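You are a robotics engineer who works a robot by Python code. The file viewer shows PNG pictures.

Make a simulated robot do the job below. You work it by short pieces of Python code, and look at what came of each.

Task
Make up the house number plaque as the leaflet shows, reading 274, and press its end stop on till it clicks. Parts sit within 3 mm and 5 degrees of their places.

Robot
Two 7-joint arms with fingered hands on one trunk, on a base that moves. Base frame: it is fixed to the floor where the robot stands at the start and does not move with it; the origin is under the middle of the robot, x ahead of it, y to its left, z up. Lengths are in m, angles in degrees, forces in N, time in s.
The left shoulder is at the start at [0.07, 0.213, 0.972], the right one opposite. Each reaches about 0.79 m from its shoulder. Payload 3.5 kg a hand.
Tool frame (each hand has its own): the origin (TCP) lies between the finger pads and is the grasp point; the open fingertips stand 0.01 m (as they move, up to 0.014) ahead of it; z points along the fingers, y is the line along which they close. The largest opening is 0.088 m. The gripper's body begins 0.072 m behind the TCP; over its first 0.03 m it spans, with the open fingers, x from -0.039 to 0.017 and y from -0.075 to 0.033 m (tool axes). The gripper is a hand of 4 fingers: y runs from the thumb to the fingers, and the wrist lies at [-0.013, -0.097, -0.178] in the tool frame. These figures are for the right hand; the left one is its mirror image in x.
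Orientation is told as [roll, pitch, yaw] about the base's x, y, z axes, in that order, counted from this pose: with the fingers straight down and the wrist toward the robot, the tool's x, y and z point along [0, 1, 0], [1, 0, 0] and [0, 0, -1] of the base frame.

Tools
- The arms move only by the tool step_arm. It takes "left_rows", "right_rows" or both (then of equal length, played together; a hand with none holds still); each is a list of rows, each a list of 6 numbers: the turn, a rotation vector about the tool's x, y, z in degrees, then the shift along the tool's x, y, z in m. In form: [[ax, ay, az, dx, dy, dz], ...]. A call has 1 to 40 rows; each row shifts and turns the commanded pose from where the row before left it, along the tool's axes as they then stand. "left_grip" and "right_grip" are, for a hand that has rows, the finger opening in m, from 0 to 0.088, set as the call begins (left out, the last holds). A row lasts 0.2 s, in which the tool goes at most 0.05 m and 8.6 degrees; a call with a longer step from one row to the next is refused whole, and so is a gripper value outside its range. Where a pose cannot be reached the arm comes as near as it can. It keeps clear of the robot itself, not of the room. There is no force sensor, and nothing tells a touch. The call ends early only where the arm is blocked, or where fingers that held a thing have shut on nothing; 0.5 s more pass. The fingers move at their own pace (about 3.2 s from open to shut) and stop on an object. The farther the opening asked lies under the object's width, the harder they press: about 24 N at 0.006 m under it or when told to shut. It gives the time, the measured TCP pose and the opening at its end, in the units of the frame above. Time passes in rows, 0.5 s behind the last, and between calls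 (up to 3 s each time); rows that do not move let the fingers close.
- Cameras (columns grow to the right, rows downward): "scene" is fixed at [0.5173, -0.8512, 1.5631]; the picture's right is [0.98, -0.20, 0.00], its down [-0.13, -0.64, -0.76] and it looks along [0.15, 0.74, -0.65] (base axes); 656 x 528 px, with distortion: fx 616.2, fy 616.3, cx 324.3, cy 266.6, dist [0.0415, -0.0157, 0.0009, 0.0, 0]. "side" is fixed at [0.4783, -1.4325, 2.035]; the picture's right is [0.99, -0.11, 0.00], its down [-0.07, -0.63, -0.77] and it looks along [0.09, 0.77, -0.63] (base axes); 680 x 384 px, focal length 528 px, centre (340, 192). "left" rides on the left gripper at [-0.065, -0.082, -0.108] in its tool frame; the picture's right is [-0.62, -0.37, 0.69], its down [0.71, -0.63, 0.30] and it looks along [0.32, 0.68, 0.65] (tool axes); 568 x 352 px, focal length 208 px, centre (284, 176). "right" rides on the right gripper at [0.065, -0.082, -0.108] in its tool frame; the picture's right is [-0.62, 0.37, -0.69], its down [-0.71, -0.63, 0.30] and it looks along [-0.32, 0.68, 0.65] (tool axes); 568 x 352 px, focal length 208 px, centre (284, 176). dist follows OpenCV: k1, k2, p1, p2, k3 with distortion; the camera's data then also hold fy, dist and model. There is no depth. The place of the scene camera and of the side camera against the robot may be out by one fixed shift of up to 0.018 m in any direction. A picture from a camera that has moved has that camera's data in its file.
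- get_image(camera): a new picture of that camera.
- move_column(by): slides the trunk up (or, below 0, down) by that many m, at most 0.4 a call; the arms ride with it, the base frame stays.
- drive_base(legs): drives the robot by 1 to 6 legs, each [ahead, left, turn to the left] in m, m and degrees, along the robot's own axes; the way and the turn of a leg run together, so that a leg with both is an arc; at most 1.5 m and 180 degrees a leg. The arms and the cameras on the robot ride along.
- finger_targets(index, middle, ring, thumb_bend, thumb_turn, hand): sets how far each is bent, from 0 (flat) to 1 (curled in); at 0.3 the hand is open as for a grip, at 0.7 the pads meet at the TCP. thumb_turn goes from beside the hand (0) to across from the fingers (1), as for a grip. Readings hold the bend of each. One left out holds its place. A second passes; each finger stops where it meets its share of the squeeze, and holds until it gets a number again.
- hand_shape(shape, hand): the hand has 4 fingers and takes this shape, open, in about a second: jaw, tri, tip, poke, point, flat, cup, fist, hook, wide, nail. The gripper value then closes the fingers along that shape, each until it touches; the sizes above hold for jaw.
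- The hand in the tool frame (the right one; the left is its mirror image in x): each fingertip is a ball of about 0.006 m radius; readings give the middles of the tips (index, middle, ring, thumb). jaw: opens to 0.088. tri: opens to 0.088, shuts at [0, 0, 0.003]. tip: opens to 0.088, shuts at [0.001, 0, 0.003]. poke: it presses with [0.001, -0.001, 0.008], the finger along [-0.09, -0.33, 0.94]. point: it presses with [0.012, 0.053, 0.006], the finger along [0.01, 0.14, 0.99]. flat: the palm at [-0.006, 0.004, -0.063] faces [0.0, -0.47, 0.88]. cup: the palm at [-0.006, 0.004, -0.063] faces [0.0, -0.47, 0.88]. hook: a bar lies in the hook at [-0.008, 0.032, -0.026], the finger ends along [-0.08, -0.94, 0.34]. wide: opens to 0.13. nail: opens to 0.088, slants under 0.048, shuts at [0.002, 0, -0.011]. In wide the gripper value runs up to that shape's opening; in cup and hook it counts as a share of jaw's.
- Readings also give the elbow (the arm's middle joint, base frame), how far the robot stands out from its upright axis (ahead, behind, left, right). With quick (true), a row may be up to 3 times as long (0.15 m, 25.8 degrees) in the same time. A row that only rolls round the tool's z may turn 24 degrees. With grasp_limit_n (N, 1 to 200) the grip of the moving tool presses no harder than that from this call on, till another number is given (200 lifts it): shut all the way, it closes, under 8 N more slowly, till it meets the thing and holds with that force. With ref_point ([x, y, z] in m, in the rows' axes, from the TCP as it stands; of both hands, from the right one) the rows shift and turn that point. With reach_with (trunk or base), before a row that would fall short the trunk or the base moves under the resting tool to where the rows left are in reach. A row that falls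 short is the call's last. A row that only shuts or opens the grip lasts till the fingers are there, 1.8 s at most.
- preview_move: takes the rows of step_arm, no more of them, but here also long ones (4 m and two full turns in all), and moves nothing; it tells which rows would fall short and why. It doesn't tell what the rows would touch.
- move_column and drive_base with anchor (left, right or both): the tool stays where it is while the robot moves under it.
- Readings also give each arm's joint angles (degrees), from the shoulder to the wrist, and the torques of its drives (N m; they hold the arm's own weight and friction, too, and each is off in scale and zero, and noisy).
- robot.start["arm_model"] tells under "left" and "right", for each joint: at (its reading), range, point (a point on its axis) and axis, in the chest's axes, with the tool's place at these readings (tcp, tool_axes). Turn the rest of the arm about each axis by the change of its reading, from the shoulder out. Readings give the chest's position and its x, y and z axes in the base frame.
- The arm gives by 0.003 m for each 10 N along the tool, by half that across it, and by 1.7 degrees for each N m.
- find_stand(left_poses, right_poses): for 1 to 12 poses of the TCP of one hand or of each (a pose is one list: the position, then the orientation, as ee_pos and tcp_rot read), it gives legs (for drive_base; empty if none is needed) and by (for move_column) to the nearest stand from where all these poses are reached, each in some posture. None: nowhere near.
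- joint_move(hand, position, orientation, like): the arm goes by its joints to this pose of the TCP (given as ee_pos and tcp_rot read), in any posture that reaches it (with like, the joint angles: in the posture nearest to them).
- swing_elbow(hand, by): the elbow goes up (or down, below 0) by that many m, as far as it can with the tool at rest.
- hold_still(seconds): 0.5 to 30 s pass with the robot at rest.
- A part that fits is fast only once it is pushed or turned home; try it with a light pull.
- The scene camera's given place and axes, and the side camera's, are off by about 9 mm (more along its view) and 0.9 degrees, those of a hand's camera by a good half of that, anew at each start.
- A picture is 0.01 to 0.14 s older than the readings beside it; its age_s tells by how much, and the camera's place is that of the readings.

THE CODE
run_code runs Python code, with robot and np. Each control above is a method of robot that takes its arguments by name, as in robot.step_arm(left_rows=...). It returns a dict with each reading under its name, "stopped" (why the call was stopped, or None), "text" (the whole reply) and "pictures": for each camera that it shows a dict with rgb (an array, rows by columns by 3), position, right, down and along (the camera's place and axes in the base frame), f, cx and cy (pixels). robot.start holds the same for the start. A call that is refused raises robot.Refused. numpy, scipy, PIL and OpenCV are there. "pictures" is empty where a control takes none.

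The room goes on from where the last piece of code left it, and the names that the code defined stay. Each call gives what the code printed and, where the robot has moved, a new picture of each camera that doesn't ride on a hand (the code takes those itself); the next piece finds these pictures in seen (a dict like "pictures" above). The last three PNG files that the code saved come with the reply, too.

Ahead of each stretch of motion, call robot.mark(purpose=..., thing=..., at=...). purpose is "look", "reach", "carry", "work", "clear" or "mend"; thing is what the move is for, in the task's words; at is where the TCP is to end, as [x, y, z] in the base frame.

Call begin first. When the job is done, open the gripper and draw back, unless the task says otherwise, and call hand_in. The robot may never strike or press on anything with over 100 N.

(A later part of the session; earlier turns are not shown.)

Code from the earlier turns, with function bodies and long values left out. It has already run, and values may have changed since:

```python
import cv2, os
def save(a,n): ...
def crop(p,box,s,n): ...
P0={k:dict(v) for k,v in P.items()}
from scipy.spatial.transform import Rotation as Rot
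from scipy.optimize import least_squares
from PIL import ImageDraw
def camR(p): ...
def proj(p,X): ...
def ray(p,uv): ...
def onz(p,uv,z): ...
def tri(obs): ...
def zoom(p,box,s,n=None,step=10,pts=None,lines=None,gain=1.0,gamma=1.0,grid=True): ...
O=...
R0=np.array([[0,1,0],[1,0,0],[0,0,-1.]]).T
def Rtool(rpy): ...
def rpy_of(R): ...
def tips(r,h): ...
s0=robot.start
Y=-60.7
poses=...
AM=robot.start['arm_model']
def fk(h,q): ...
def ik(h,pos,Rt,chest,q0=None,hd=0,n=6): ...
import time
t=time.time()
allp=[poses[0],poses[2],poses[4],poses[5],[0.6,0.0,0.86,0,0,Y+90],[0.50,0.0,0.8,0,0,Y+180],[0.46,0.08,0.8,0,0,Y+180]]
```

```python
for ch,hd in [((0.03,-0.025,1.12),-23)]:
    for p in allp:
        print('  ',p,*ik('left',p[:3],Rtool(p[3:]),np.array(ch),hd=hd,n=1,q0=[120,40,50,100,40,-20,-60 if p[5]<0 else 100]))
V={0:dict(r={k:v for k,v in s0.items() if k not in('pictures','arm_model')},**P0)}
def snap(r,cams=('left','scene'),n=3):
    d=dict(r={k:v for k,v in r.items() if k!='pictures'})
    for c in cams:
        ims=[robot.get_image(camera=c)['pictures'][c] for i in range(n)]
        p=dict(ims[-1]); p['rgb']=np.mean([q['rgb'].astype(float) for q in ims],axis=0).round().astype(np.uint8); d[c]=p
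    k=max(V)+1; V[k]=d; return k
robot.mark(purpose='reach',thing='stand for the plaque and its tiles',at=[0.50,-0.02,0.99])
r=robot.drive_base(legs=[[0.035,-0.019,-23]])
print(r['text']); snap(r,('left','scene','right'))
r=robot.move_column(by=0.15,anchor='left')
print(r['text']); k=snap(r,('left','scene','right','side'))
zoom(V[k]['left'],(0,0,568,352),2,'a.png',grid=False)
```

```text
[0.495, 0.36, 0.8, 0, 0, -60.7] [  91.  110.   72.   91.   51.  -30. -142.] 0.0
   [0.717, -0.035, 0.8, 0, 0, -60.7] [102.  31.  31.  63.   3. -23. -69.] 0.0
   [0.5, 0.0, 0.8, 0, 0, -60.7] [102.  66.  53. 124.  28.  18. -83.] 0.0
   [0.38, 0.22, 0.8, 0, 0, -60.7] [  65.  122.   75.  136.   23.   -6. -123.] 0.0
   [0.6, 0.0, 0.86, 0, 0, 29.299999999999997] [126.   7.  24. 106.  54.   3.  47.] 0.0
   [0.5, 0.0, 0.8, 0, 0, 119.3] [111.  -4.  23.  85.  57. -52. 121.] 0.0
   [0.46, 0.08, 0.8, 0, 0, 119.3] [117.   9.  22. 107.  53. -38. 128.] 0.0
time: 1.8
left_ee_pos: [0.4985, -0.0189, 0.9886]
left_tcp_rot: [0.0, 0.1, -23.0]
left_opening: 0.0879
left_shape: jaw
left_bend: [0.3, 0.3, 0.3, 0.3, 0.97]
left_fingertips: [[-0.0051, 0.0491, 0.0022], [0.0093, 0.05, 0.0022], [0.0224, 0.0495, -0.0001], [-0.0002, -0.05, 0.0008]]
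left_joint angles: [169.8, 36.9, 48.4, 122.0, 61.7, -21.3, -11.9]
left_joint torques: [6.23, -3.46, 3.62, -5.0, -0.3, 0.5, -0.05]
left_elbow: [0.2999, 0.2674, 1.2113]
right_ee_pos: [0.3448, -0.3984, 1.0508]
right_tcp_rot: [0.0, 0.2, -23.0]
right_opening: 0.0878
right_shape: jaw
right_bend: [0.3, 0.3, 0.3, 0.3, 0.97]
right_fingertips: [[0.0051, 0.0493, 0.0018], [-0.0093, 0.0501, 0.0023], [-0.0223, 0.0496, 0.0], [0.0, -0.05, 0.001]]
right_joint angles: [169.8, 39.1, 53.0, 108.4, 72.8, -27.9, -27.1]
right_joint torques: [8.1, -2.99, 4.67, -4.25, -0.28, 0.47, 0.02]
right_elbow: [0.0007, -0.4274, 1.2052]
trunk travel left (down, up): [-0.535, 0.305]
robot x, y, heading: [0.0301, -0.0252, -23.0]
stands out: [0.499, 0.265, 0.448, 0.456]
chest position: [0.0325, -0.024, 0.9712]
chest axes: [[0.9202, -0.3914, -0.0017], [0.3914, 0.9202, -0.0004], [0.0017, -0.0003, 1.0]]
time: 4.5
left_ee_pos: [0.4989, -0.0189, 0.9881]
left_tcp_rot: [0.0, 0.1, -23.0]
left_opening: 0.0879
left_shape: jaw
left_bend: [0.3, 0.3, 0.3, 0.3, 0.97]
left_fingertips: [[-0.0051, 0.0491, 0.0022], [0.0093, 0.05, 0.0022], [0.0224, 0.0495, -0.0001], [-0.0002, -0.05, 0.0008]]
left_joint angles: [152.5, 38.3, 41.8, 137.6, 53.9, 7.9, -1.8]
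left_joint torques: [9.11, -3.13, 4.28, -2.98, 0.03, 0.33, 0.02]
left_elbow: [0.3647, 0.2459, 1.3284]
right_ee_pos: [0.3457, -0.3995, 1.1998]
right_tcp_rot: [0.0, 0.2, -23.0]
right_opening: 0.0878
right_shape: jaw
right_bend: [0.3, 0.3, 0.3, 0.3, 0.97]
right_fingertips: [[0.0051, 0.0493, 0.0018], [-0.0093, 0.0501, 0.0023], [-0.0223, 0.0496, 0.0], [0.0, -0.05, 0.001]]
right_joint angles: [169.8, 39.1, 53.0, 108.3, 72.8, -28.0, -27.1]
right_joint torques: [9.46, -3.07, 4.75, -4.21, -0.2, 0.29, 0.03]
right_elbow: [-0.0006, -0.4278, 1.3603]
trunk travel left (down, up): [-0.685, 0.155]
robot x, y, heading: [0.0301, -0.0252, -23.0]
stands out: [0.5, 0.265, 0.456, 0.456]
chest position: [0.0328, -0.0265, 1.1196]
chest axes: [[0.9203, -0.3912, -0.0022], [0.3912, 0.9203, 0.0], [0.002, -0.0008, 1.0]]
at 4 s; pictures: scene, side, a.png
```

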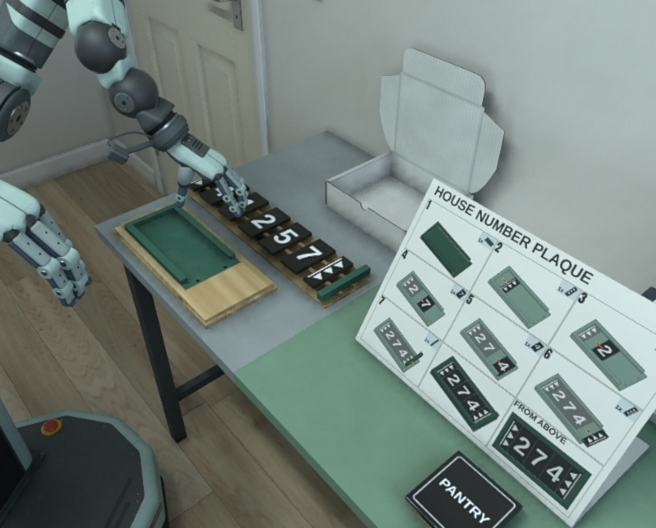

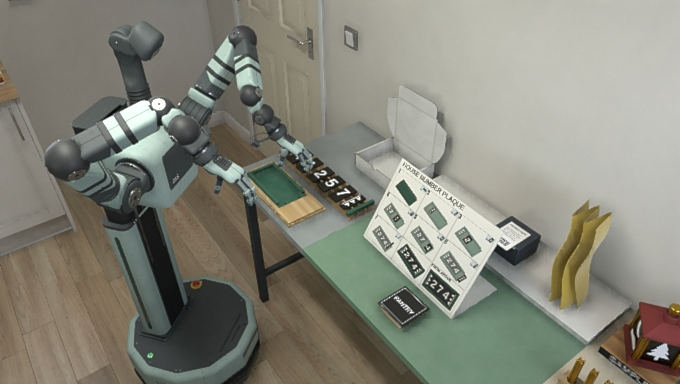

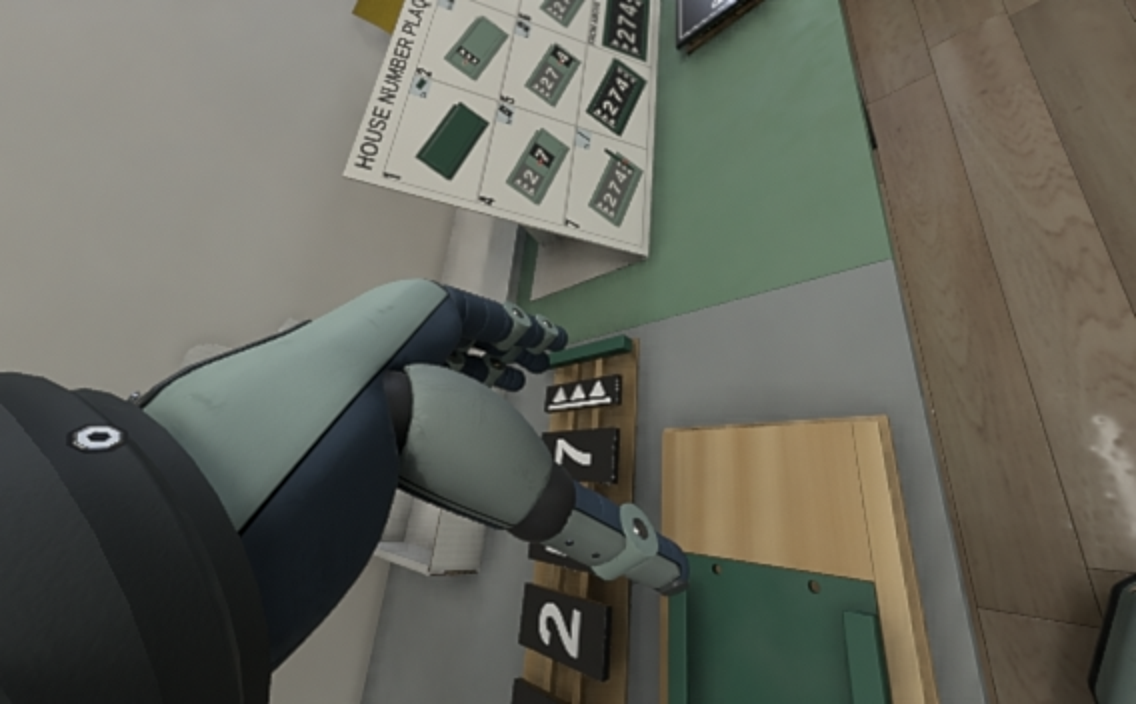

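```python
from scipy.ndimage import map_coordinates, gaussian_filter1d
for k in V:
    for h in('left','right'):
        r_=V[k]['r'];Rt=Rtool(r_[h+'_tcp_rot']); print(k,h,Rt.T@(V[k][h]['position']-r_[h+'_ee_pos']),(Rt.T@camR(V[k][h]))[:,2])
Rz=lambda a:Rot.from_euler('z',a,degrees=True).as_matrix()
M=dict(F_x=.4828,F_y=.0336,F_a=29.4,zf=.7967,W=.118,Wi=.091,v0=.015,v1=.222,v2=.232,hr=.013,hs=.06,hv=.0072,
       zt=.800,Lt=.098,wt=.049,wb=.029,tt=.007,Ls=.118,ws=.013,hS=.014)
for n,xy in dict(A=(.4945,.361),T4=(.525,.307),T1=(.56,.243),T2=(.596,.1786),T5=(.63,.119),T7=(.666,.056),B=(.6955,.003),S=(.7172,-.035)).items():
    M[n+'_x'],M[n+'_y']=xy;M[n+'_a']=29.
for c in('scene','left','right'):
    for i in range(6): M[f'{c}{i}']=0.
def loc(M,n,P):
    a=np.radians(M[n+'_a']);c,s=np.cos(a),np.sin(a)
    return np.atleast_2d(P)@np.array([[c,s,0],[-s,c,0],[0,0,1]])+[M[n+'_x'],M[n+'_y'],0]
def boxpts(u0,u1,v0,v1,z0,z1): return np.array([[u,v,z] for u in(u0,u1) for v in(v0,v1) for z in(z0,z1)])
def geom(M,n):
    if n=='F':
        W,Wi,z,t=M['W']/2,M['Wi']/2,M['zf'],M['zf']+M['hr']
        return loc(M,'F',[[-W,0,z],[W,0,z],[-W,M['v0'],t],[-Wi,M['v0'],t],[Wi,M['v0'],t],[W,M['v0'],t],[-Wi,M['v1'],t],[Wi,M['v1'],t],[-W,M['v2'],t],[W,M['v2'],t],[-W,M['v2'],z],[W,M['v2'],z],[-M['hs']/2,M['hv'],z],[M['hs']/2,M['hv'],z],[-W,M['v0'],z],[W,M['v0'],z]])
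    if n=='S': return loc(M,n,boxpts(-M['Ls']/2,M['Ls']/2,-M['ws']/2,M['ws']/2,M['zt']-M['tt'],M['zt']-M['tt']+M['hS']))
    w=M['wt'] if n[0]=='T' else M['wb']
    return loc(M,n,boxpts(-M['Lt']/2,M['Lt']/2,-w/2,w/2,M['zt']-M['tt'],M['zt']))
BE=[(i,i^b) for i in range(8) for b in(1,2,4) if i<i^b]
def boxedges(G,C,inner=False):
    ctr=G.mean(0);out=[]
    for i,j in BE:
        vis=[]
        for b in(1,2,4):
            if b==i^j: continue
            n=G[i]-G[i^b]; vis.append(n@(C-G[i])>0)
        if vis[0]!=vis[1] or (inner and all(vis)): out.append((i,j))
    return out
def cam(M,k,c):
    p=dict(V[k][c]);R=camR(p);d=np.array([M[f'{c}{i}'] for i in range(6)])
    if f'{c}_{k}_0' in M: d=d+np.array([M[f'{c}_{k}_{i}'] for i in range(6)])
    p['position']=p['position']+R@d[:3];R=R@Rot.from_rotvec(d[3:]).as_matrix()
    p['right'],p['down'],p['along']=R.T;return p
PO=[]  # point obs: view,cam,obj,idx,uv,sigma
fi=dict(fN=0,fF=1,rNo=2,rNi=3,rFi=4,rFo=5,cNi=6,cFi=7,cNo=8,cFo=9,hN=12,hF=13)
ci=dict(NR=1,NL=3,FR=5,FL=7,NRb=0,NLb=2)
for n,o in O.items():
    for c,uv in o.items():
        if n in fi: PO.append((0,c,'F',fi[n],np.array(uv),.25 if n[0]=='h' else .7))
        elif n[1:] in ci: PO.append((0,c,('T' if n[0].isdigit() else '')+n[0],ci[n[1:]],np.array(uv),.7))
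TO=[]  # fingertip obs: view,cam,hand,idx,uv,sigma
for i,uv in enumerate([(276.9,168.7),(267.7,179.9),(255.9,189.3),(331,283.5)]): TO.append((0,'left','left',i,np.array(uv),1.5 if i<3 else 2.5))
for i,uv in enumerate([(292.4,173.7),(301.9,185.0),(313.5,195),(236.5,299)]): TO.append((0,'right','right',i,np.array(uv),1.5 if i<3 else 2.5))
TO+=[(0,'scene','left',3,np.array((136,150.3)),.8),(0,'scene','left',0,np.array((191.7,146.7)),.8),(0,'scene','right',3,np.array((122.5,269)),.8),(0,'scene','right',2,np.array((203,269.5)),.8)]
EO=[]  # edge obs: view,cam,obj,(i,j),pts
M0=dict(M)
def prior(k):
    if k.startswith('scene'): return .010 if int(k[-1])<3 else .012
    if k.startswith(('left_','right_')): return .0004 if int(k[-1])<3 else .001
    if k.startswith(('left','right')): return .004 if int(k[-1])<3 else .007
    return 10 if k.endswith('_a') else .05
def resid(M,split=False):
    cc={};gg={}
    def C(k,c):
        if (k,c) not in cc: cc[k,c]=cam(M,k,c)
        return cc[k,c]
    def G(k,c,n):
        if (k,c,n) not in gg: gg[k,c,n]=proj(C(k,c),geom(M,n))
        return gg[k,c,n]
    a=[(G(k,c,n)[i]-uv)/s for k,c,n,i,uv,s in PO]
    b=[(proj(C(k,c),tips(V[k]['r'],h)[i])[0]-uv)/s for k,c,h,i,uv,s in TO]
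    e=[]
    for k,c,n,(i,j),pts in EO:
        g=G(k,c,n);d=g[j]-g[i];d/=np.linalg.norm(d);e.append(((pts-g[i])@[-d[1],d[0]])/(0.25*np.sqrt(max(1,len(pts)/2))))
    if split: return a,b,e
    return np.concatenate(a+b+e)
def solve(M,keys=None):
    keys=keys or list(M)
    sc=np.array([prior(k) for k in keys]);x0=np.array([M0.get(k,0.) for k in keys])
    def f(x):
        m=dict(M);m.update(zip(keys,x0+x*sc));return np.r_[resid(m),x]
    r=least_squares(f,(np.array([M[k] for k in keys])-x0)/sc,loss='soft_l1',f_scale=1.5,x_scale='jac',max_nfev=25,ftol=1e-5)
    m=dict(M);m.update(zip(keys,x0+r.x*sc))
    sd=dict(zip(keys,np.sqrt(np.diag(np.linalg.inv(r.jac.T@r.jac)))*sc))
    print('cost',r.cost,'n',len(r.fun));return m,sd
def show(M,sd): print('; '.join(f'{k} {M[k]:.4f}±{sd.get(k,0):.4f}' for k in M if not k.startswith(('left_','right_'))))
t=time.time();M,sd=solve(M);show(M,sd);print(time.time()-t)
FE=[(0,1),(2,3),(4,5),(3,6),(4,7),(6,7),(2,8),(5,9),(8,9),(0,10),(1,11)]
def overlay(k,c,objs,box,s,name,extra=None,**kw):
    p=cam(M,k,c);L=[];pts=[]
    for n in objs:
        G=geom(M,n) if isinstance(n,str) else n;g=proj(p,G)
        if ((G-p['position'])@p['along']).min()<0.01: continue
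        isF=isinstance(n,str) and n=='F'
        L+=[(g[i],g[j]) for i,j in (FE if isF else boxedges(G,p['position'],True))]
        if isF: pts+=[g[12],g[13]]
    pts+=list(proj(p,tips(V[k]['r'],'left')))
    if extra is not None: pts+=list(proj(p,extra))
    kw.setdefault('gamma',.7)
    return zoom(p,box,s,name,lines=L,pts=pts,**kw)
ALL=['F','A','T4','T1','T2','T5','T7','B','S']
overlay(2,'left',ALL,(240,150,470,352),5.5,'a.png')
overlay(2,'scene',ALL,(110,160,290,310),7,'b.png')
```

```text
0 left [-0.0657 -0.0809 -0.1075] [0.3226 0.6838 0.6545]
0 right [ 0.0653 -0.0816 -0.1088] [-0.3223  0.6833  0.6551]
1 left [-0.0649 -0.0832 -0.1083] [0.322  0.6847 0.6538]
1 right [ 0.0655 -0.0825 -0.1068] [-0.3259  0.686   0.6505]
2 left [-0.065  -0.0832 -0.1084] [0.3221 0.6842 0.6543]
2 right [ 0.0669 -0.083  -0.1073] [-0.3237  0.685   0.6526]
cost 21.3321898020665 n 298
F_x 0.4861±0.0010; F_y 0.0338±0.0009; F_a 29.2665±0.1923; zf 0.7968±0.0015; W 0.1198±0.0007; Wi 0.0929±0.0008; v0 0.0157±0.0005; v1 0.2269±0.0011; v2 0.2389±0.0012; hr 0.0125±0.0006; hs 0.0600±0.0004; hv 0.0078±0.0004; zt 0.7998±0.0017; Lt 0.0988±0.0007; wt 0.0492±0.0004; wb 0.0296±0.0008; tt 0.0068±0.0010; Ls 0.1192±0.0011; ws 0.0129±0.0007; hS 0.0142±0.0010; A_x 0.4974±0.0016; A_y 0.3665±0.0026; A_a 28.7143±1.3044; T4_x 0.5277±0.0014; T4_y 0.3123±0.0020; T4_a 29.2594±0.7766; T1_x 0.5630±0.0014; T1_y 0.2477±0.0016; T1_a 29.1203±0.6263; T2_x 0.5998±0.0015; T2_y 0.1812±0.0014; T2_a 28.8558±0.5400; T5_x 0.6342±0.0016; T5_y 0.1200±0.0013; T5_a 29.1305±0.4350; T7_x 0.6697±0.0017; T7_y 0.0561±0.0012; T7_a 29.2803±0.4278; B_x 0.6994±0.0018; B_y 0.0029±0.0011; B_a 28.6297±0.4718; S_x 0.7209±0.0019; S_y -0.0359±0.0011; S_a 28.9083±0.3914; scene0 0.0050±0.0027; scene1 0.0007±0.0023; scene2 -0.0018±0.0048; scene3 0.0010±0.0025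; scene4 -0.0014±0.0027; scene5 0.0015±0.0032; left0 -0.0029±0.0010; left1 0.0009±0.0010; left2 -0.0043±0.0012; left3 -0.0000±0.0038; left4 -0.0022±0.0041; left5 0.0004±0.0028; right0 0.0026±0.0010; right1 -0.0054±0.0011; right2 0.0041±0.0014; right3 -0.0069±0.0038; right4 -0.0047±0.0041; right5 0.0040±0.0025
1.0124289989471436
at 4 s; pictures: a.png, b.png
```

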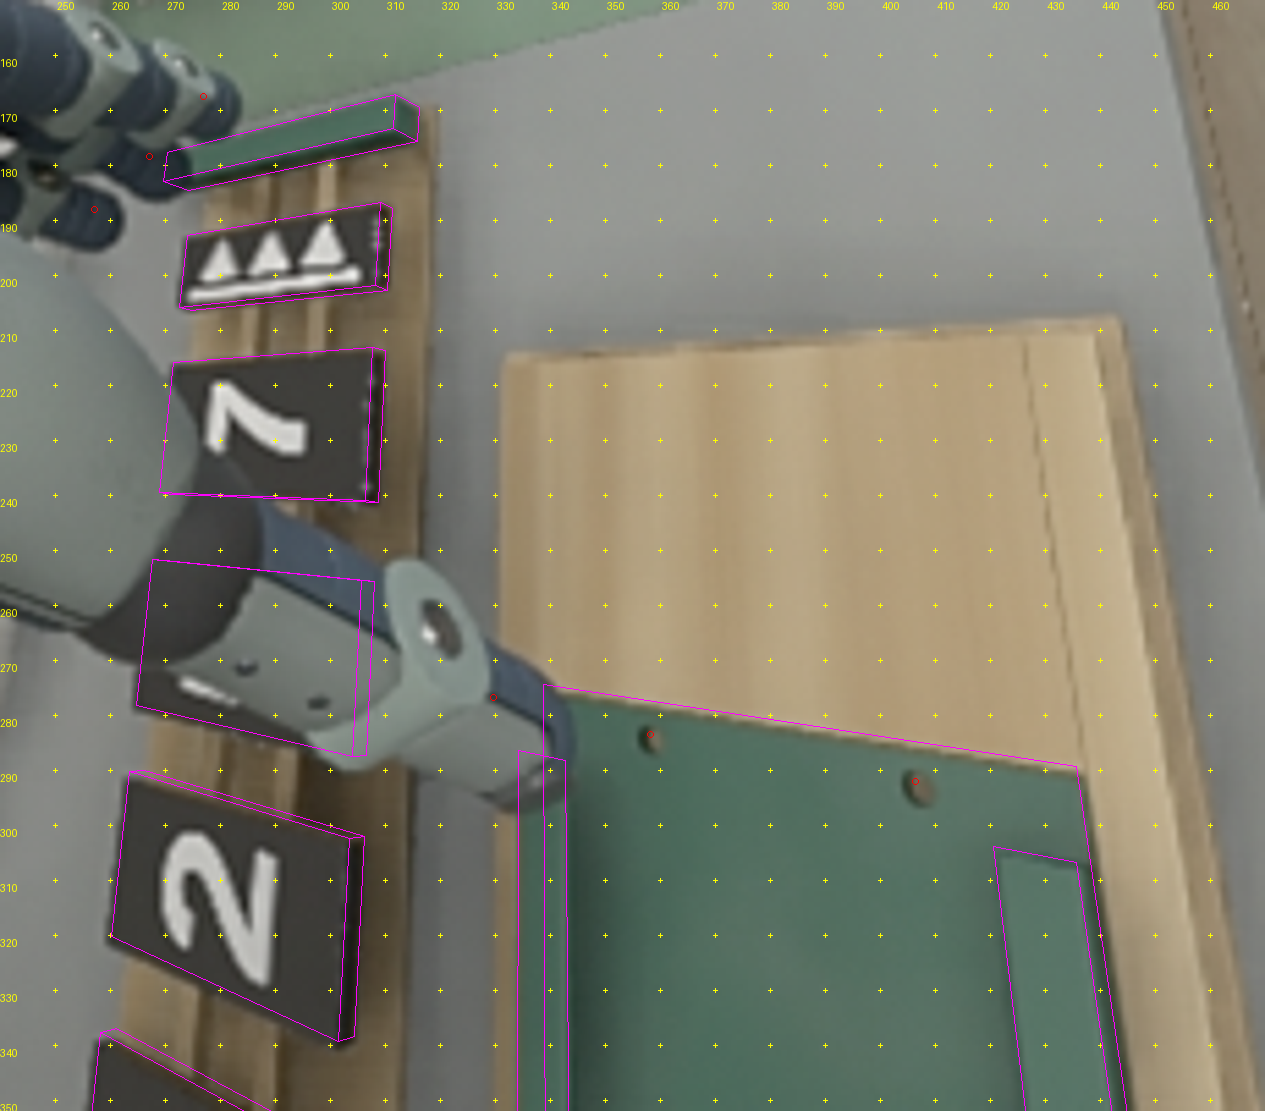

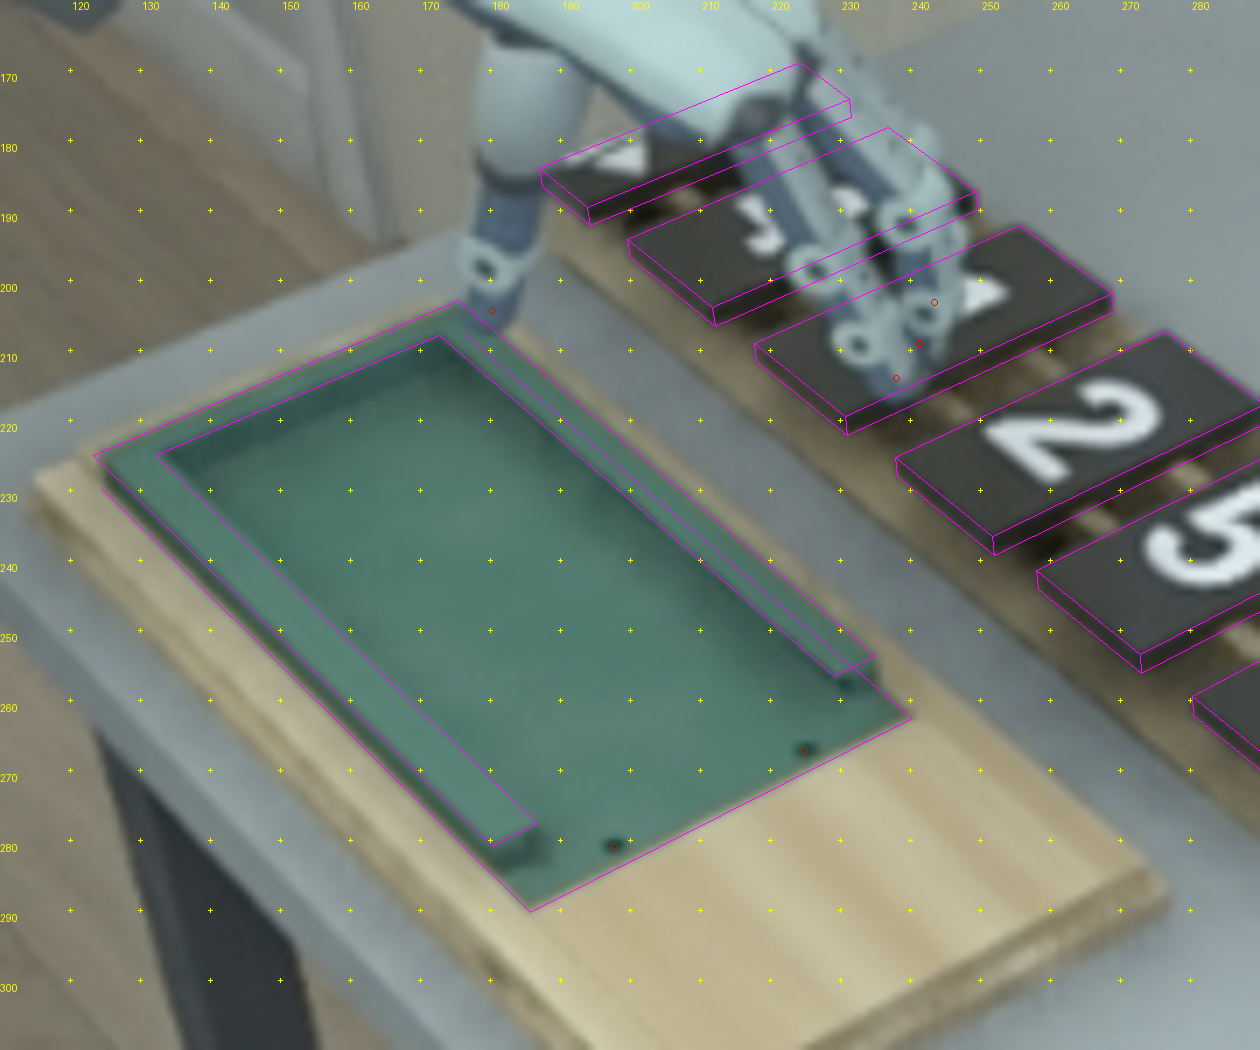

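```python
for h in('left','right'):
    for k in V: print(h,k,V[k][h]['position'],V[k][h]['along'],V[k]['r'][h+'_ee_pos'],V[k]['r']['chest position'])
from scipy.spatial.transform import Slerp
from scipy.interpolate import PchipInterpolator
def rows_from(p,R,seq):
    out=[]
    for q,S in seq:
        out.append(list(np.degrees(Rot.from_matrix(R.T@S).as_rotvec()))+list(R.T@(np.array(q)-p)));p,R=np.array(q),S
    return [[float(x) for x in o] for o in out]
def path(p,R,wps,vmax=0.035,wmax=7.,nmin=3):
    # smooth path through waypoints (pos, rpy), eased at both ends
    Ps=np.array([p]+[w[0] for w in wps],float);A=np.array([rpy_of(R)]+[w[1] for w in wps],float)
    d=np.maximum(np.linalg.norm(np.diff(Ps,axis=0),axis=1)/vmax,np.linalg.norm(np.diff(A,axis=0),axis=1)/wmax)+1e-6
    s=np.r_[0,np.cumsum(d)];f=PchipInterpolator(s,np.c_[Ps,A])
    ss=np.linspace(0,s[-1],600);X=f(ss)
    dd=np.maximum(np.linalg.norm(np.diff(X[:,:3],axis=0),axis=1)/vmax,np.linalg.norm(np.diff(X[:,3:],axis=0),axis=1)/wmax)+1e-9
    L=np.r_[0,np.cumsum(dd)];n=nmin
    while True:
        v=np.minimum(1,np.minimum(np.arange(n)+.6,np.arange(n)[::-1]+.6)/2.6)
        if v.sum()>=L[-1]: break
        n+=1
    X=f(np.interp(np.cumsum(v)/v.sum()*L[-1],L,ss))
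    return [(x[:3],Rtool(x[3:])) for x in X]
r_=V[2]['r'];p_,R_=np.array(r_['left_ee_pos']),Rtool(r_['left_tcp_rot'])
seq=path(p_,R_,[([M['A_x'],M['A_y'],0.87],[0,0,-61])])
pv=robot.preview_move(left_rows=rows_from(p_,R_,seq));print(len(seq),pv)
print(robot.preview_move(left_rows=[[0,0,30,0.1,0,0]]))
```

```text
left 0 [0.3474 0.1233 1.097 ] [ 0.682   0.3237 -0.6557] [0.428, 0.1891, 0.9894] [0.0015, -0.0, 0.9701]
left 1 [ 0.3967 -0.0462  1.097 ] [ 0.7551  0.0293 -0.6551] [0.4985, -0.0189, 0.9886] [0.0325, -0.024, 0.9712]
left 2 [ 0.3971 -0.0463  1.0966] [ 0.7547  0.0296 -0.6555] [0.4989, -0.0189, 0.9881] [0.0328, -0.0265, 1.1196]
right 0 [ 0.3536 -0.1546  1.1575] [ 0.6839 -0.3235 -0.654 ] [0.4353, -0.22, 1.0488] [0.0015, -0.0, 0.9701]
right 1 [ 0.2948 -0.306   1.1579] [ 0.5021 -0.5671 -0.653 ] [0.3448, -0.3984, 1.0508] [0.0325, -0.024, 0.9712]
right 2 [ 0.2958 -0.3056  1.3074] [ 0.502  -0.5648 -0.655 ] [0.3457, -0.3995, 1.1998] [0.0328, -0.0265, 1.1196]
14 {'stopped': None, 'text': 'every row is in reach\nleft fingertips at the last pose, as now bent (base frame): [[0.516, 0.321, 0.869], [0.529, 0.327, 0.868], [0.541, 0.334, 0.872], [0.473, 0.41, 0.87]]', 'every row is in reach': '', 'left fingertips at the last pose, as now bent (base frame)': [[0.516, 0.321, 0.869], [0.529, 0.327, 0.868], [0.541, 0.334, 0.872], [0.473, 0.41, 0.87]], 'pictures': {}}
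{'stopped': None, 'text': 'every row is in reach\nleft fingertips at the last pose, as now bent (base frame): [[0.563, 0.031, 0.987], [0.574, 0.038, 0.986], [0.585, 0.047, 0.989], [0.507, 0.113, 0.988]]', 'every row is in reach': '', 'left fingertips at the last pose, as now bent (base frame)': [[0.563, 0.031, 0.987], [0.574, 0.038, 0.986], [0.585, 0.047, 0.989], [0.507, 0.113, 0.988]], 'pictures': {}}
at 4 s; pictures: scene, side
```

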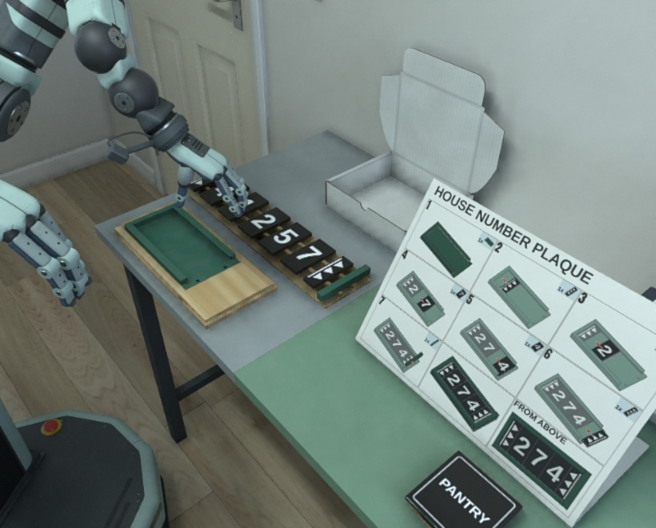

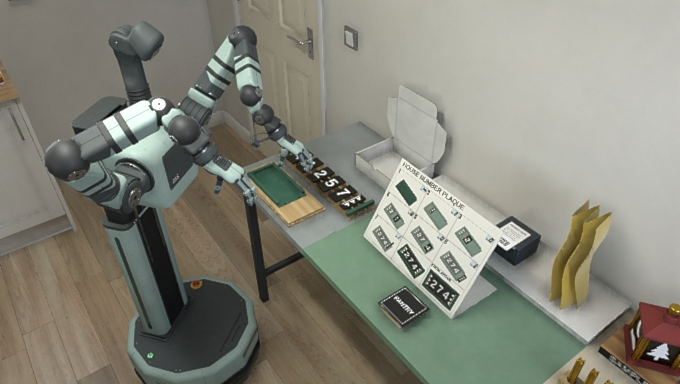

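```python
CT=np.array([-0.065,-0.082,-0.108])
CR=np.mean([Rtool(V[k]['r']['left_tcp_rot']).T@camR(V[k]['left']) for k in V],axis=0);u_,_,v_=np.linalg.svd(CR);CR=u_@v_
def tcp_cam(k):
    p=V[k]['left'];R=camR(p)@CR.T;return p['position']-R@CT,R
print([tcp_cam(k)[0] for k in V])
cmd=[ (np.array(r_['left_ee_pos'])+tcp_cam(2)[0])/2, Rtool(r_['left_tcp_rot']) ]
def play(seq,grip=None,lim=None,pic=True,pad=0):
    rows=rows_from(cmd[0],cmd[1],seq)+[[0.]*6]*pad
    kw={}
    if grip is not None: kw['left_grip']=grip
    if lim is not None: kw['grasp_limit_n']=lim
    pv=robot.preview_move(left_rows=rows)
    if 'every row is in reach' not in pv['text']: raise RuntimeError(pv['text'])
    r=robot.step_arm(left_rows=rows,**kw)
    if seq: cmd[0],cmd[1]=np.array(seq[-1][0]),seq[-1][1]
    k=rep(r,pic)
    if r['stopped']: raise RuntimeError(r['text'])
    return k
def rep(r,pic=True):
    k=snap(r,n=3 if pic else 1);V[k]['cmd']=(cmd[0].copy(),cmd[1].copy())
    print(f"view {k} t {r['time']} cmd {cmd[0]} {rpy_of(cmd[1]).round(1)} | read-cmd mm {((np.array(r['left_ee_pos'])-cmd[0])*1e3).round(1)} cam-cmd {((tcp_cam(k)[0]-cmd[0])*1e3).round(1)} rot {r['left_tcp_rot']} open {r['left_opening']} stop {r['stopped']}")
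    print('   tips',r['left_fingertips'],'bend',r['left_bend']);print('   q',r['left_joint angles'],'tq',r['left_joint torques'],'chest z',r['chest position'][2])
    return k
def go(wps,grip=None,lim=None,pic=True,pad=0,**kw): return play(path(cmd[0],cmd[1],wps,**kw),grip,lim,pic,pad)
robot.mark(purpose='reach',thing='first border tile',at=[M['A_x'],M['A_y'],0.803])
r=robot.hand_shape(shape='tri',hand='left');print(r['left_fingertips'],r['left_opening'])
k=go([([M['A_x'],M['A_y'],0.855],[0,0,-61])],grip=0.042)
overlay(k,'left',ALL,(150,0,568,352),3,'a.png',step=20)
overlay(k,'scene',ALL,(140,90,280,230),8,'b.png')
```

```text
[array([0.429 , 0.1885, 0.9888]), array([ 0.4975, -0.0184,  0.9889]), array([ 0.4978, -0.0184,  0.9884])]
[[-0.007, 0.0496, 0.0019], [0.0068, 0.0498, 0.0027], [0.0221, -0.0059, -0.0432], [-0.0002, -0.05, 0.0008]] 0.086
view 3 t 9.1 cmd [0.4974 0.3665 0.855 ] [  0.   0. -61.] | read-cmd mm [-0.5 -1.3  0.1] cam-cmd [-1.   1.1  0.9] rot [-0.1, 0.0, -60.7] open 0.0422 stop None
   tips [[-0.0065, 0.0275, 0.0021], [0.0067, 0.0269, 0.0037], [0.0215, -0.0066, -0.0466], [0.0, -0.028, 0.0024]] bend [0.51, 0.51, 0.95, 0.51, 1.0]
   q [99.9, 112.3, 81.6, 90.3, 70.5, -27.7, -145.0] tq [1.41, -2.43, 6.7, 0.58, -0.41, -0.32, 0.01] chest z 1.1197
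at 9 s; pictures: scene, side, a.png, b.png
```

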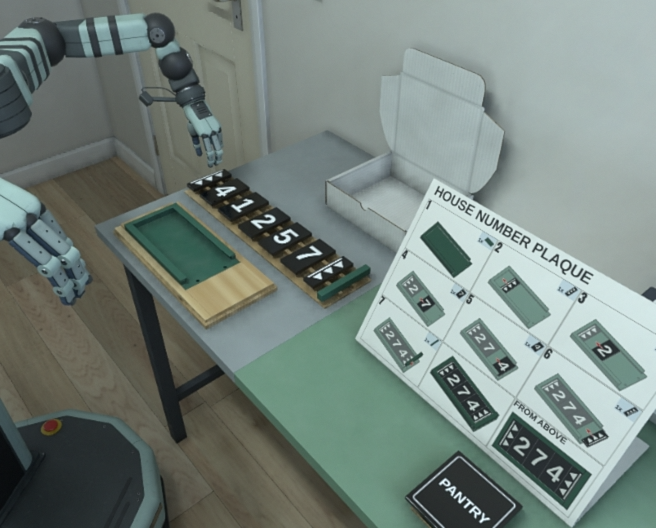

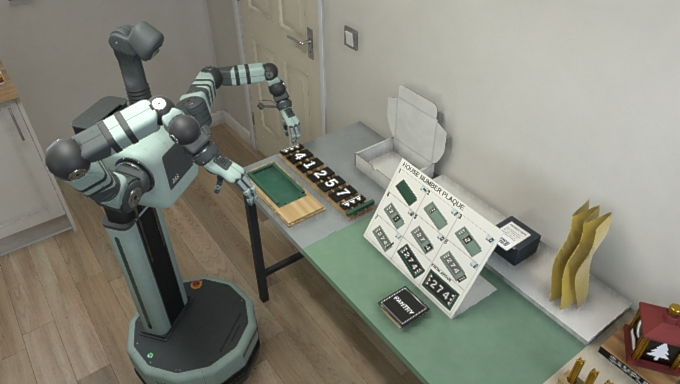

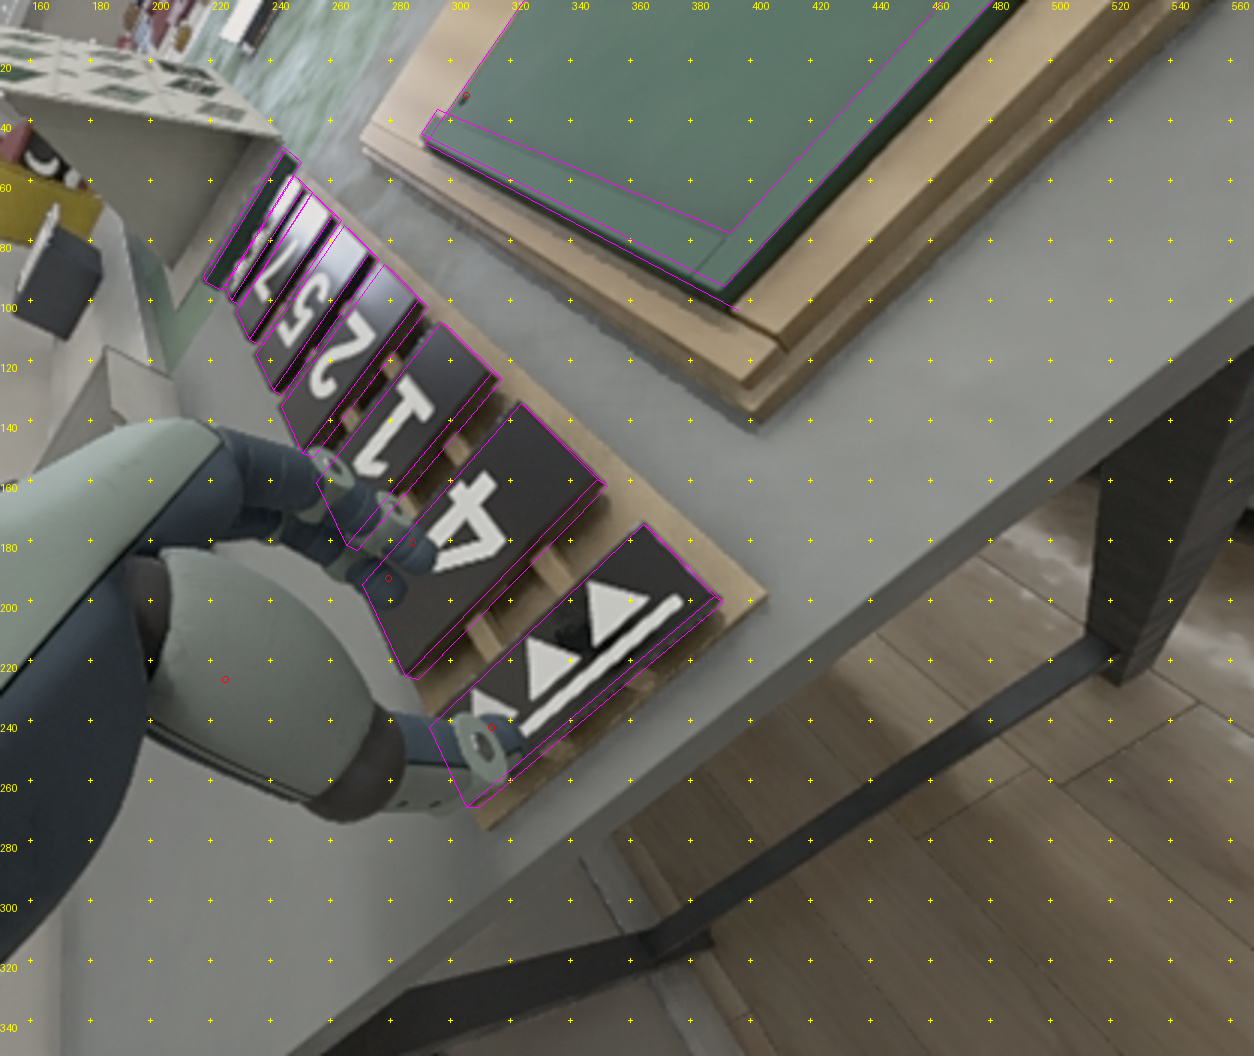

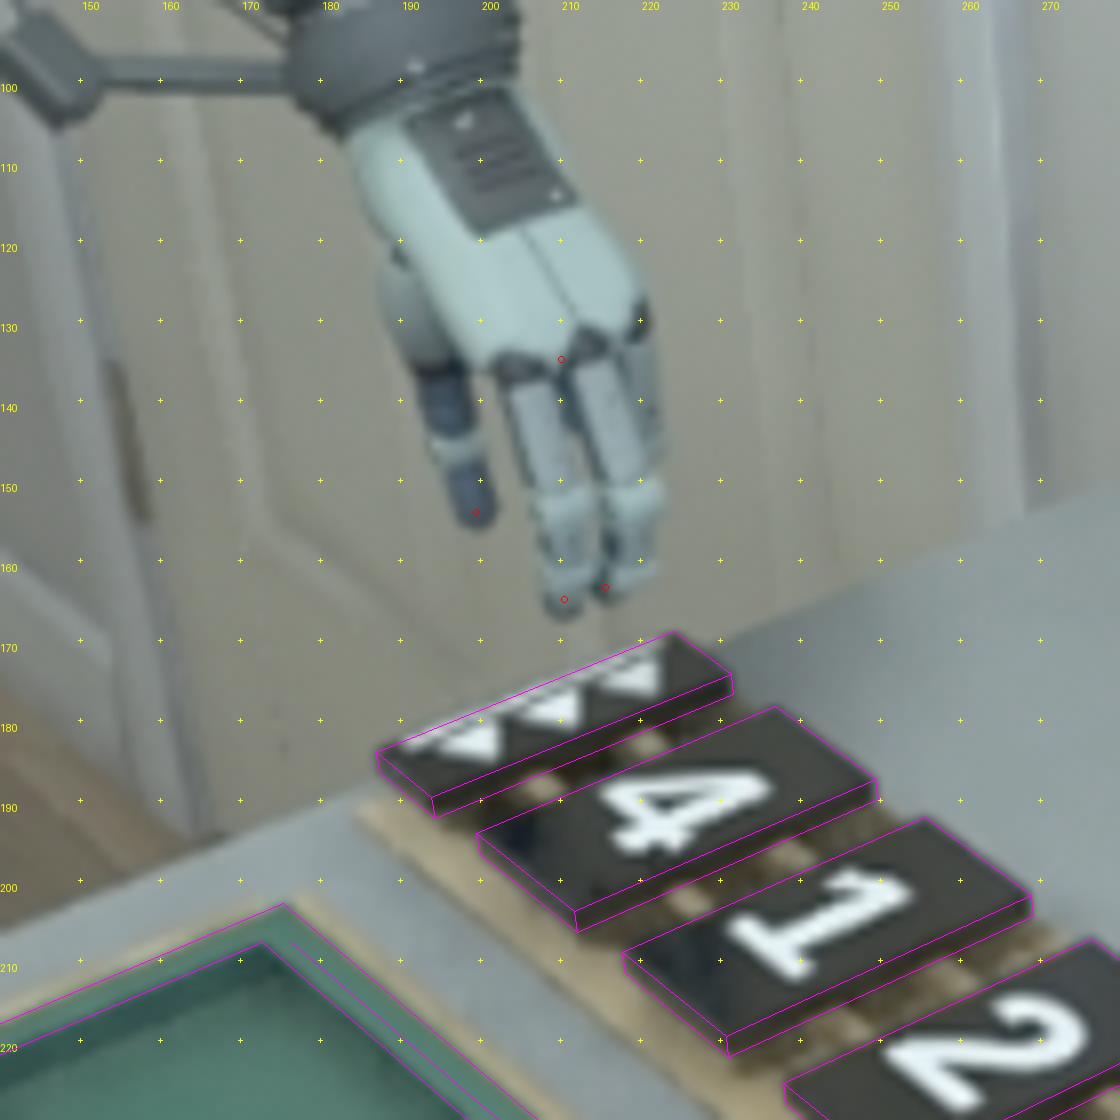

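```python
def est(k):
    if 'est' not in V[k]:
        r=V[k]['r'];L=[(np.array(r['left_ee_pos']),Rtool(r['left_tcp_rot'])),tcp_cam(k)]
        V[k]['est']=(np.mean([l[0] for l in L],axis=0),Rot.from_matrix([l[1] for l in L]).mean().as_matrix())
    return V[k]['est']
def tcp(M,k):
    p,R=est(k)
    if f'left_{k}_0' in M:
        d=np.array([M[f'left_{k}_{i}'] for i in range(6)]);return p+d[:3],Rot.from_rotvec(d[3:]).as_matrix()@R
    return p,R
def cam(M,k,c):
    p=dict(V[k][c]);d=np.array([M[f'{c}{i}'] for i in range(6)])
    if c=='left':
        t,R=tcp(M,k);pos=t+R@CT;R=R@CR
    else: pos,R=p['position'],camR(p)
    p['position']=pos+R@d[:3];R=R@Rot.from_rotvec(d[3:]).as_matrix()
    p['right'],p['down'],p['along']=R.T;return p
def tipsM(M,k,h='left'):
    if h=='right':
        p=V[k]['right'];Rt=Rtool(V[k]['r']['right_tcp_rot']);return p['position']+(np.array(V[k]['r']['right_fingertips'])-CT*[-1,1,1])@Rt.T
    t,R=tcp(M,k);return t+np.array(V[k]['r']['left_fingertips'])@R.T
def prior(k):
    if k.startswith('scene'): return .010 if int(k[-1])<3 else .012
    if k.startswith(('left_','right_')): return .0006 if int(k[-1])<3 else .0015
    if k.startswith(('left','right')): return .004 if int(k[-1])<3 else .007
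    if k.startswith('bias'): return .3
    return 10 if k.endswith(('_a','_r','_p')) else .05
def resid(M,split=False):
    cc={};gg={}
    def C(k,c):
        if (k,c) not in cc: cc[k,c]=cam(M,k,c)
        return cc[k,c]
    def G(k,c,n):
        if (k,c,n) not in gg: gg[k,c,n]=proj(C(k,c),geom(M,n))
        return gg[k,c,n]
    a=[(G(k,c,n)[i]-uv)/s for k,c,n,i,uv,s in PO]
    b=[(proj(C(k,c),tipsM(M,k,h)[i])[0]-uv)/s for k,c,h,i,uv,s in TO]
    e=[]
    for k,c,n,(i,j),pts,sg in EO:
        g=G(k,c,n);d=g[j]-g[i];d/=np.linalg.norm(d)
        if d@(pts[-1]-pts[0])<0: d=-d
        e.append(((pts-g[i])@[-d[1],d[0]]-sg*M['bias_'+c])/(0.25*np.sqrt(max(1,len(pts)/2))))
    if split: return a,b,e
    return np.concatenate(a+b+e)
for c in('scene','left','right'): M['bias_'+c]=0.
def addview(k):
    for i in range(6): M.setdefault(f'left_{k}_{i}',0.)
def handmask(k,c):
    p=cam(M,k,c);m=np.zeros(p['rgb'].shape[:2],np.uint8);T=proj(p,tipsM(M,k)).round().astype(int)
    if c=='left':
        cv2.fillPoly(m,[np.array([(0,180),(70,190),(150,155),(205,135),(225,138),(265,147),(250,185),(282,225),(292,250),(275,276),(240,272),(195,252),(140,340),(135,352),(0,352)])],1)
        for a,b,w in[((250,160),T[0],30),((240,175),T[1],24),((275,252),T[3]+[0,6],44)]: cv2.line(m,a,tuple(int(x) for x in b),1,w)
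    if c=='scene':
        t,R=tcp(M,k);Q=proj(p,t+np.array([[0,-.05,-.07],[0,.02,-.07],[.013,-.097,-.178],[-.065,-.082,-.108]])@R.T).round().astype(int)
        for a,b,w in[(Q[0],T[3],14),(Q[1],T[0],18),(Q[1],T[1],22),(Q[1],Q[2],44),(Q[0],Q[2],30),(Q[3],Q[2],24)]: cv2.line(m,tuple(int(x) for x in a),tuple(int(x) for x in b),1,w)
    return m
def meas(k,c,n,e,rng=2.0,mask=None,t0=.06,t1=.94,thr=5,want=None):
    p=cam(M,k,c);G=geom(M,n);i,j=e
    X=G[i]+np.linspace(t0,t1,40)[:,None]*(G[j]-G[i]);X=X[(X-p['position'])@p['along']>0.02]
    if len(X)<4: return None
    U=proj(p,X);d=U[-1]-U[0];Ln=np.linalg.norm(d)
    if Ln<6: return None
    d/=Ln;nn=np.array([-d[1],d[0]]);U=U[::max(1,int(40*1.5/Ln))]
    img=p['rgb'].astype(float);H,W=img.shape[:2];s=np.arange(-rng-1.5,rng+1.51,.125);pts=[];sg=[]
    for u in U:
        if not(4<u[0]<W-4 and 4<u[1]<H-4): continue
        if mask is not None and mask[int(u[1]),int(u[0])]: continue
        pr=0
        for o in(-1,0,1):
            q=u+o*d+s[:,None]*nn-.5
            pr=pr+np.array([map_coordinates(img[...,ch],[q[:,1],q[:,0]],order=1) for ch in range(3)])/3
        g=gaussian_filter1d(pr,4,axis=1,order=1)*8;gm=np.linalg.norm(g,axis=0)/1.73
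        if want is not None:
            out=np.sign(nn@(u-proj(p,G.mean(0))[0]));gm=np.maximum(0,g.mean(0)*out*want)
        ok=np.abs(s)<=rng;a=np.argmax(gm*ok)
        if gm[a]<thr or abs(s[a])>rng-.1: continue
        pts.append(u+s[a]*nn);sg.append(np.sign(g[:,a].mean()))
    if len(pts)<4: return None
    pts=np.array(pts);x=pts@d;y=pts@nn
    from scipy.stats import theilslopes
    b,a0,_,_=theilslopes(y,x,method='joint');ok=np.abs(y-a0-b*x)<.4
    if ok.sum()<4 or ok.mean()<.55: return None
    return (k,c,n,e,pts[ok],np.median(np.array(sg)[ok]))
def addedges(k,c,objs,rng=2.0,fe=None):
    global EO
    EO=[o for o in EO if not(o[0]==k and o[1]==c and o[2] in objs)]
    if c=='left': addview(k)
    m=handmask(k,c);C=cam(M,k,c)['position'];cnt=0
    for n in objs:
        for e in (fe if n=='F' else boxedges(geom(M,n),C)):
            o=meas(k,c,n,e,rng,m,want=None if n[0] in 'FS' else 1)
            if o: EO.append(o);cnt+=1
    return cnt
def overlay(k,c,objs,box,s,name,extra=None,lines=True,**kw):
    p=cam(M,k,c);L=[];pts=[]
    for n in objs:
        G=geom(M,n);g=proj(p,G)
        for i,j in (FE if n=='F' else boxedges(G,p['position'],True)):
            X=G[i]+np.linspace(0,1,30)[:,None]*(G[j]-G[i]);X=X[(X-p['position'])@p['along']>0.02]
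            if len(X)>1: L.append(list(proj(p,X[[0,-1]])))
        if n=='F': pts+=[g[12],g[13]]
    pts+=list(proj(p,tipsM(M,k)[[0,1,3]]))
    if extra is not None: pts+=list(proj(p,extra))
    kw.setdefault('gamma',.7)
    im=zoom(p,box,s,None,lines=L if lines else None,pts=pts,**kw);d=ImageDraw.Draw(im)
    for o in EO:
        if o[0]==k and o[1]==c and lines:
            for u in o[4]:
                x,y=(u-np.round(box[:2]))*s;d.rectangle([x-1,y-1,x+1,y+1],fill=(0,255,255))
    im.save(name)
TL=ALL[1:]
for it in range(2):
    print(addedges(0,'left',['F']+TL[1:],fe=[(0,1),(5,9),(8,9)]),addedges(0,'right',['F','T5','T7','B','S'],fe=[(0,1),(5,9)]),
      addedges(2,'left',['F','T2','T7','B','S'],rng=2.5,fe=[(0,1),(5,9)]),addedges(3,'left',['F','A','T4','T1'],rng=2.5,fe=[(0,1),(10,11),(1,11)]),addedges(3,'scene',ALL,fe=[(0,1),(5,9),(8,9),(6,7),(4,7)]))
    if it==0:
        PO=[(k,c,n,i,uv,s if s<.5 else 1.5) for k,c,n,i,uv,s in PO]
        PO+=[(2,'left','F',13,np.array((358.5,284.4)),.3),(2,'left','F',12,np.array((407.2,293.3)),.3)]
        TO+=[(3,'scene','left',3,np.array((199.2,153.6)),.5),(3,'scene','left',0,np.array((210.4,164.6)),.5),(3,'scene','left',1,np.array((216.2,162.9)),.5)]
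    t=time.time();M,sd=solve(M);print(time.time()-t)
show(M,sd)
print({k:round(v,4) for k,v in M.items() if k.startswith('left_')})
a,b,e=resid(M,True);print([(o[:4],(x*o[5]).round(1)) for o,x in zip(TO,b)])
overlay(3,'left',ALL,(255,120,410,285),8,'a.png')
zoom(V[3]['left'],(255,120,410,285),8,'b.png',gamma=.5)
```

```text
30 16 15 11 34
cost 91.29518739590864 n 2874
2.195081949234009
30 17 15 12 34
cost 99.5968930655748 n 2947
1.9208221435546875
F_x 0.4862±0.0006; F_y 0.0324±0.0006; F_a 28.8863±0.1283; zf 0.7988±0.0008; W 0.1197±0.0005; Wi 0.0924±0.0008; v0 0.0159±0.0006; v1 0.2270±0.0008; v2 0.2382±0.0005; hr 0.0123±0.0005; hs 0.0597±0.0003; hv 0.0079±0.0002; zt 0.8027±0.0008; Lt 0.0989±0.0003; wt 0.0487±0.0002; wb 0.0287±0.0004; tt 0.0077±0.0003; Ls 0.1186±0.0009; ws 0.0138±0.0004; hS 0.0148±0.0004; A_x 0.4980±0.0007; A_y 0.3637±0.0008; A_a 28.3145±0.4530; T4_x 0.5269±0.0007; T4_y 0.3093±0.0007; T4_a 28.9907±0.3331; T1_x 0.5625±0.0006; T1_y 0.2450±0.0007; T1_a 28.9667±0.3566; T2_x 0.5994±0.0006; T2_y 0.1786±0.0007; T2_a 28.9622±0.3161; T5_x 0.6335±0.0007; T5_y 0.1177±0.0007; T5_a 29.1548±0.2764; T7_x 0.6692±0.0007; T7_y 0.0535±0.0006; T7_a 29.1350±0.2585; B_x 0.6987±0.0008; B_y 0.0003±0.0007; B_a 28.7714±0.2930; S_x 0.7200±0.0010; S_y -0.0383±0.0007; S_a 28.7639±0.2615; scene0 0.0058±0.0019; scene1 0.0016±0.0016; scene2 0.0004±0.0027; scene3 0.0019±0.0016; scene4 -0.0025±0.0016; scene5 0.0023±0.0018; left0 -0.0032±0.0006; left1 0.0018±0.0007; left2 -0.0039±0.0007; left3 0.0095±0.0019; left4 0.0003±0.0022; left5 -0.0010±0.0017; right0 0.0027±0.0009; right1 -0.0068±0.0009; right2 0.0024±0.0011; right3 -0.0123±0.0025; right4 -0.0005±0.0028; right5 0.0044±0.0019; bias_scene -0.0112±0.0668; bias_left -0.0148±0.0716; bias_right -0.0228±0.0862
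{'left_0_0': np.float64(0.0), 'left_0_1': np.float64(0.0002), 'left_0_2': np.float64(-0.0001), 'left_0_3': np.float64(-0.0004), 'left_0_4': np.float64(0.0001), 'left_0_5': np.float64(0.0015), 'left_2_0': np.float64(0.0001), 'left_2_1': np.float64(0.0007), 'left_2_2': np.float64(-0.0001), 'left_2_3': np.float64(-0.0001), 'left_2_4': np.float64(0.0003), 'left_2_5': np.float64(0.0), 'left_3_0': np.float64(-0.0002), 'left_3_1': np.float64(-0.0003), 'left_3_2': np.float64(0.0005), 'left_3_3': np.float64(-0.0003), 'left_3_4': np.float64(-0.0007), 'left_3_5': np.float64(-0.002)}
[((0, 'left', 'left', 0), array([0.2, 0.6])), ((0, 'left', 'left', 1), array([-0.6,  0.3])), ((0, 'left', 'left', 2), array([1.1, 0.6])), ((0, 'left', 'left', 3), array([-0.1, -3.2])), ((0, 'right', 'right', 0), array([0. , 0.3])), ((0, 'right', 'right', 1), array([0.4, 0.1])), ((0, 'right', 'right', 2), array([-0.9, -0.1])), ((0, 'right', 'right', 3), array([ 0.4, -2.8])), ((0, 'scene', 'left', 3), array([ 0.1, -0. ])), ((0, 'scene', 'left', 0), array([-0.1,  0.3])), ((0, 'scene', 'right', 3), array([-0.1, -0.6])), ((0, 'scene', 'right', 2), array([-0.4, -0.7])), ((3, 'scene', 'left', 3), array([0.1, 0.1])), ((3, 'scene', 'left', 0), array([-0.1, -0.1])), ((3, 'scene', 'left', 1), array([-0.8,  0.1]))]
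at 9 s; pictures: a.png, b.png
```

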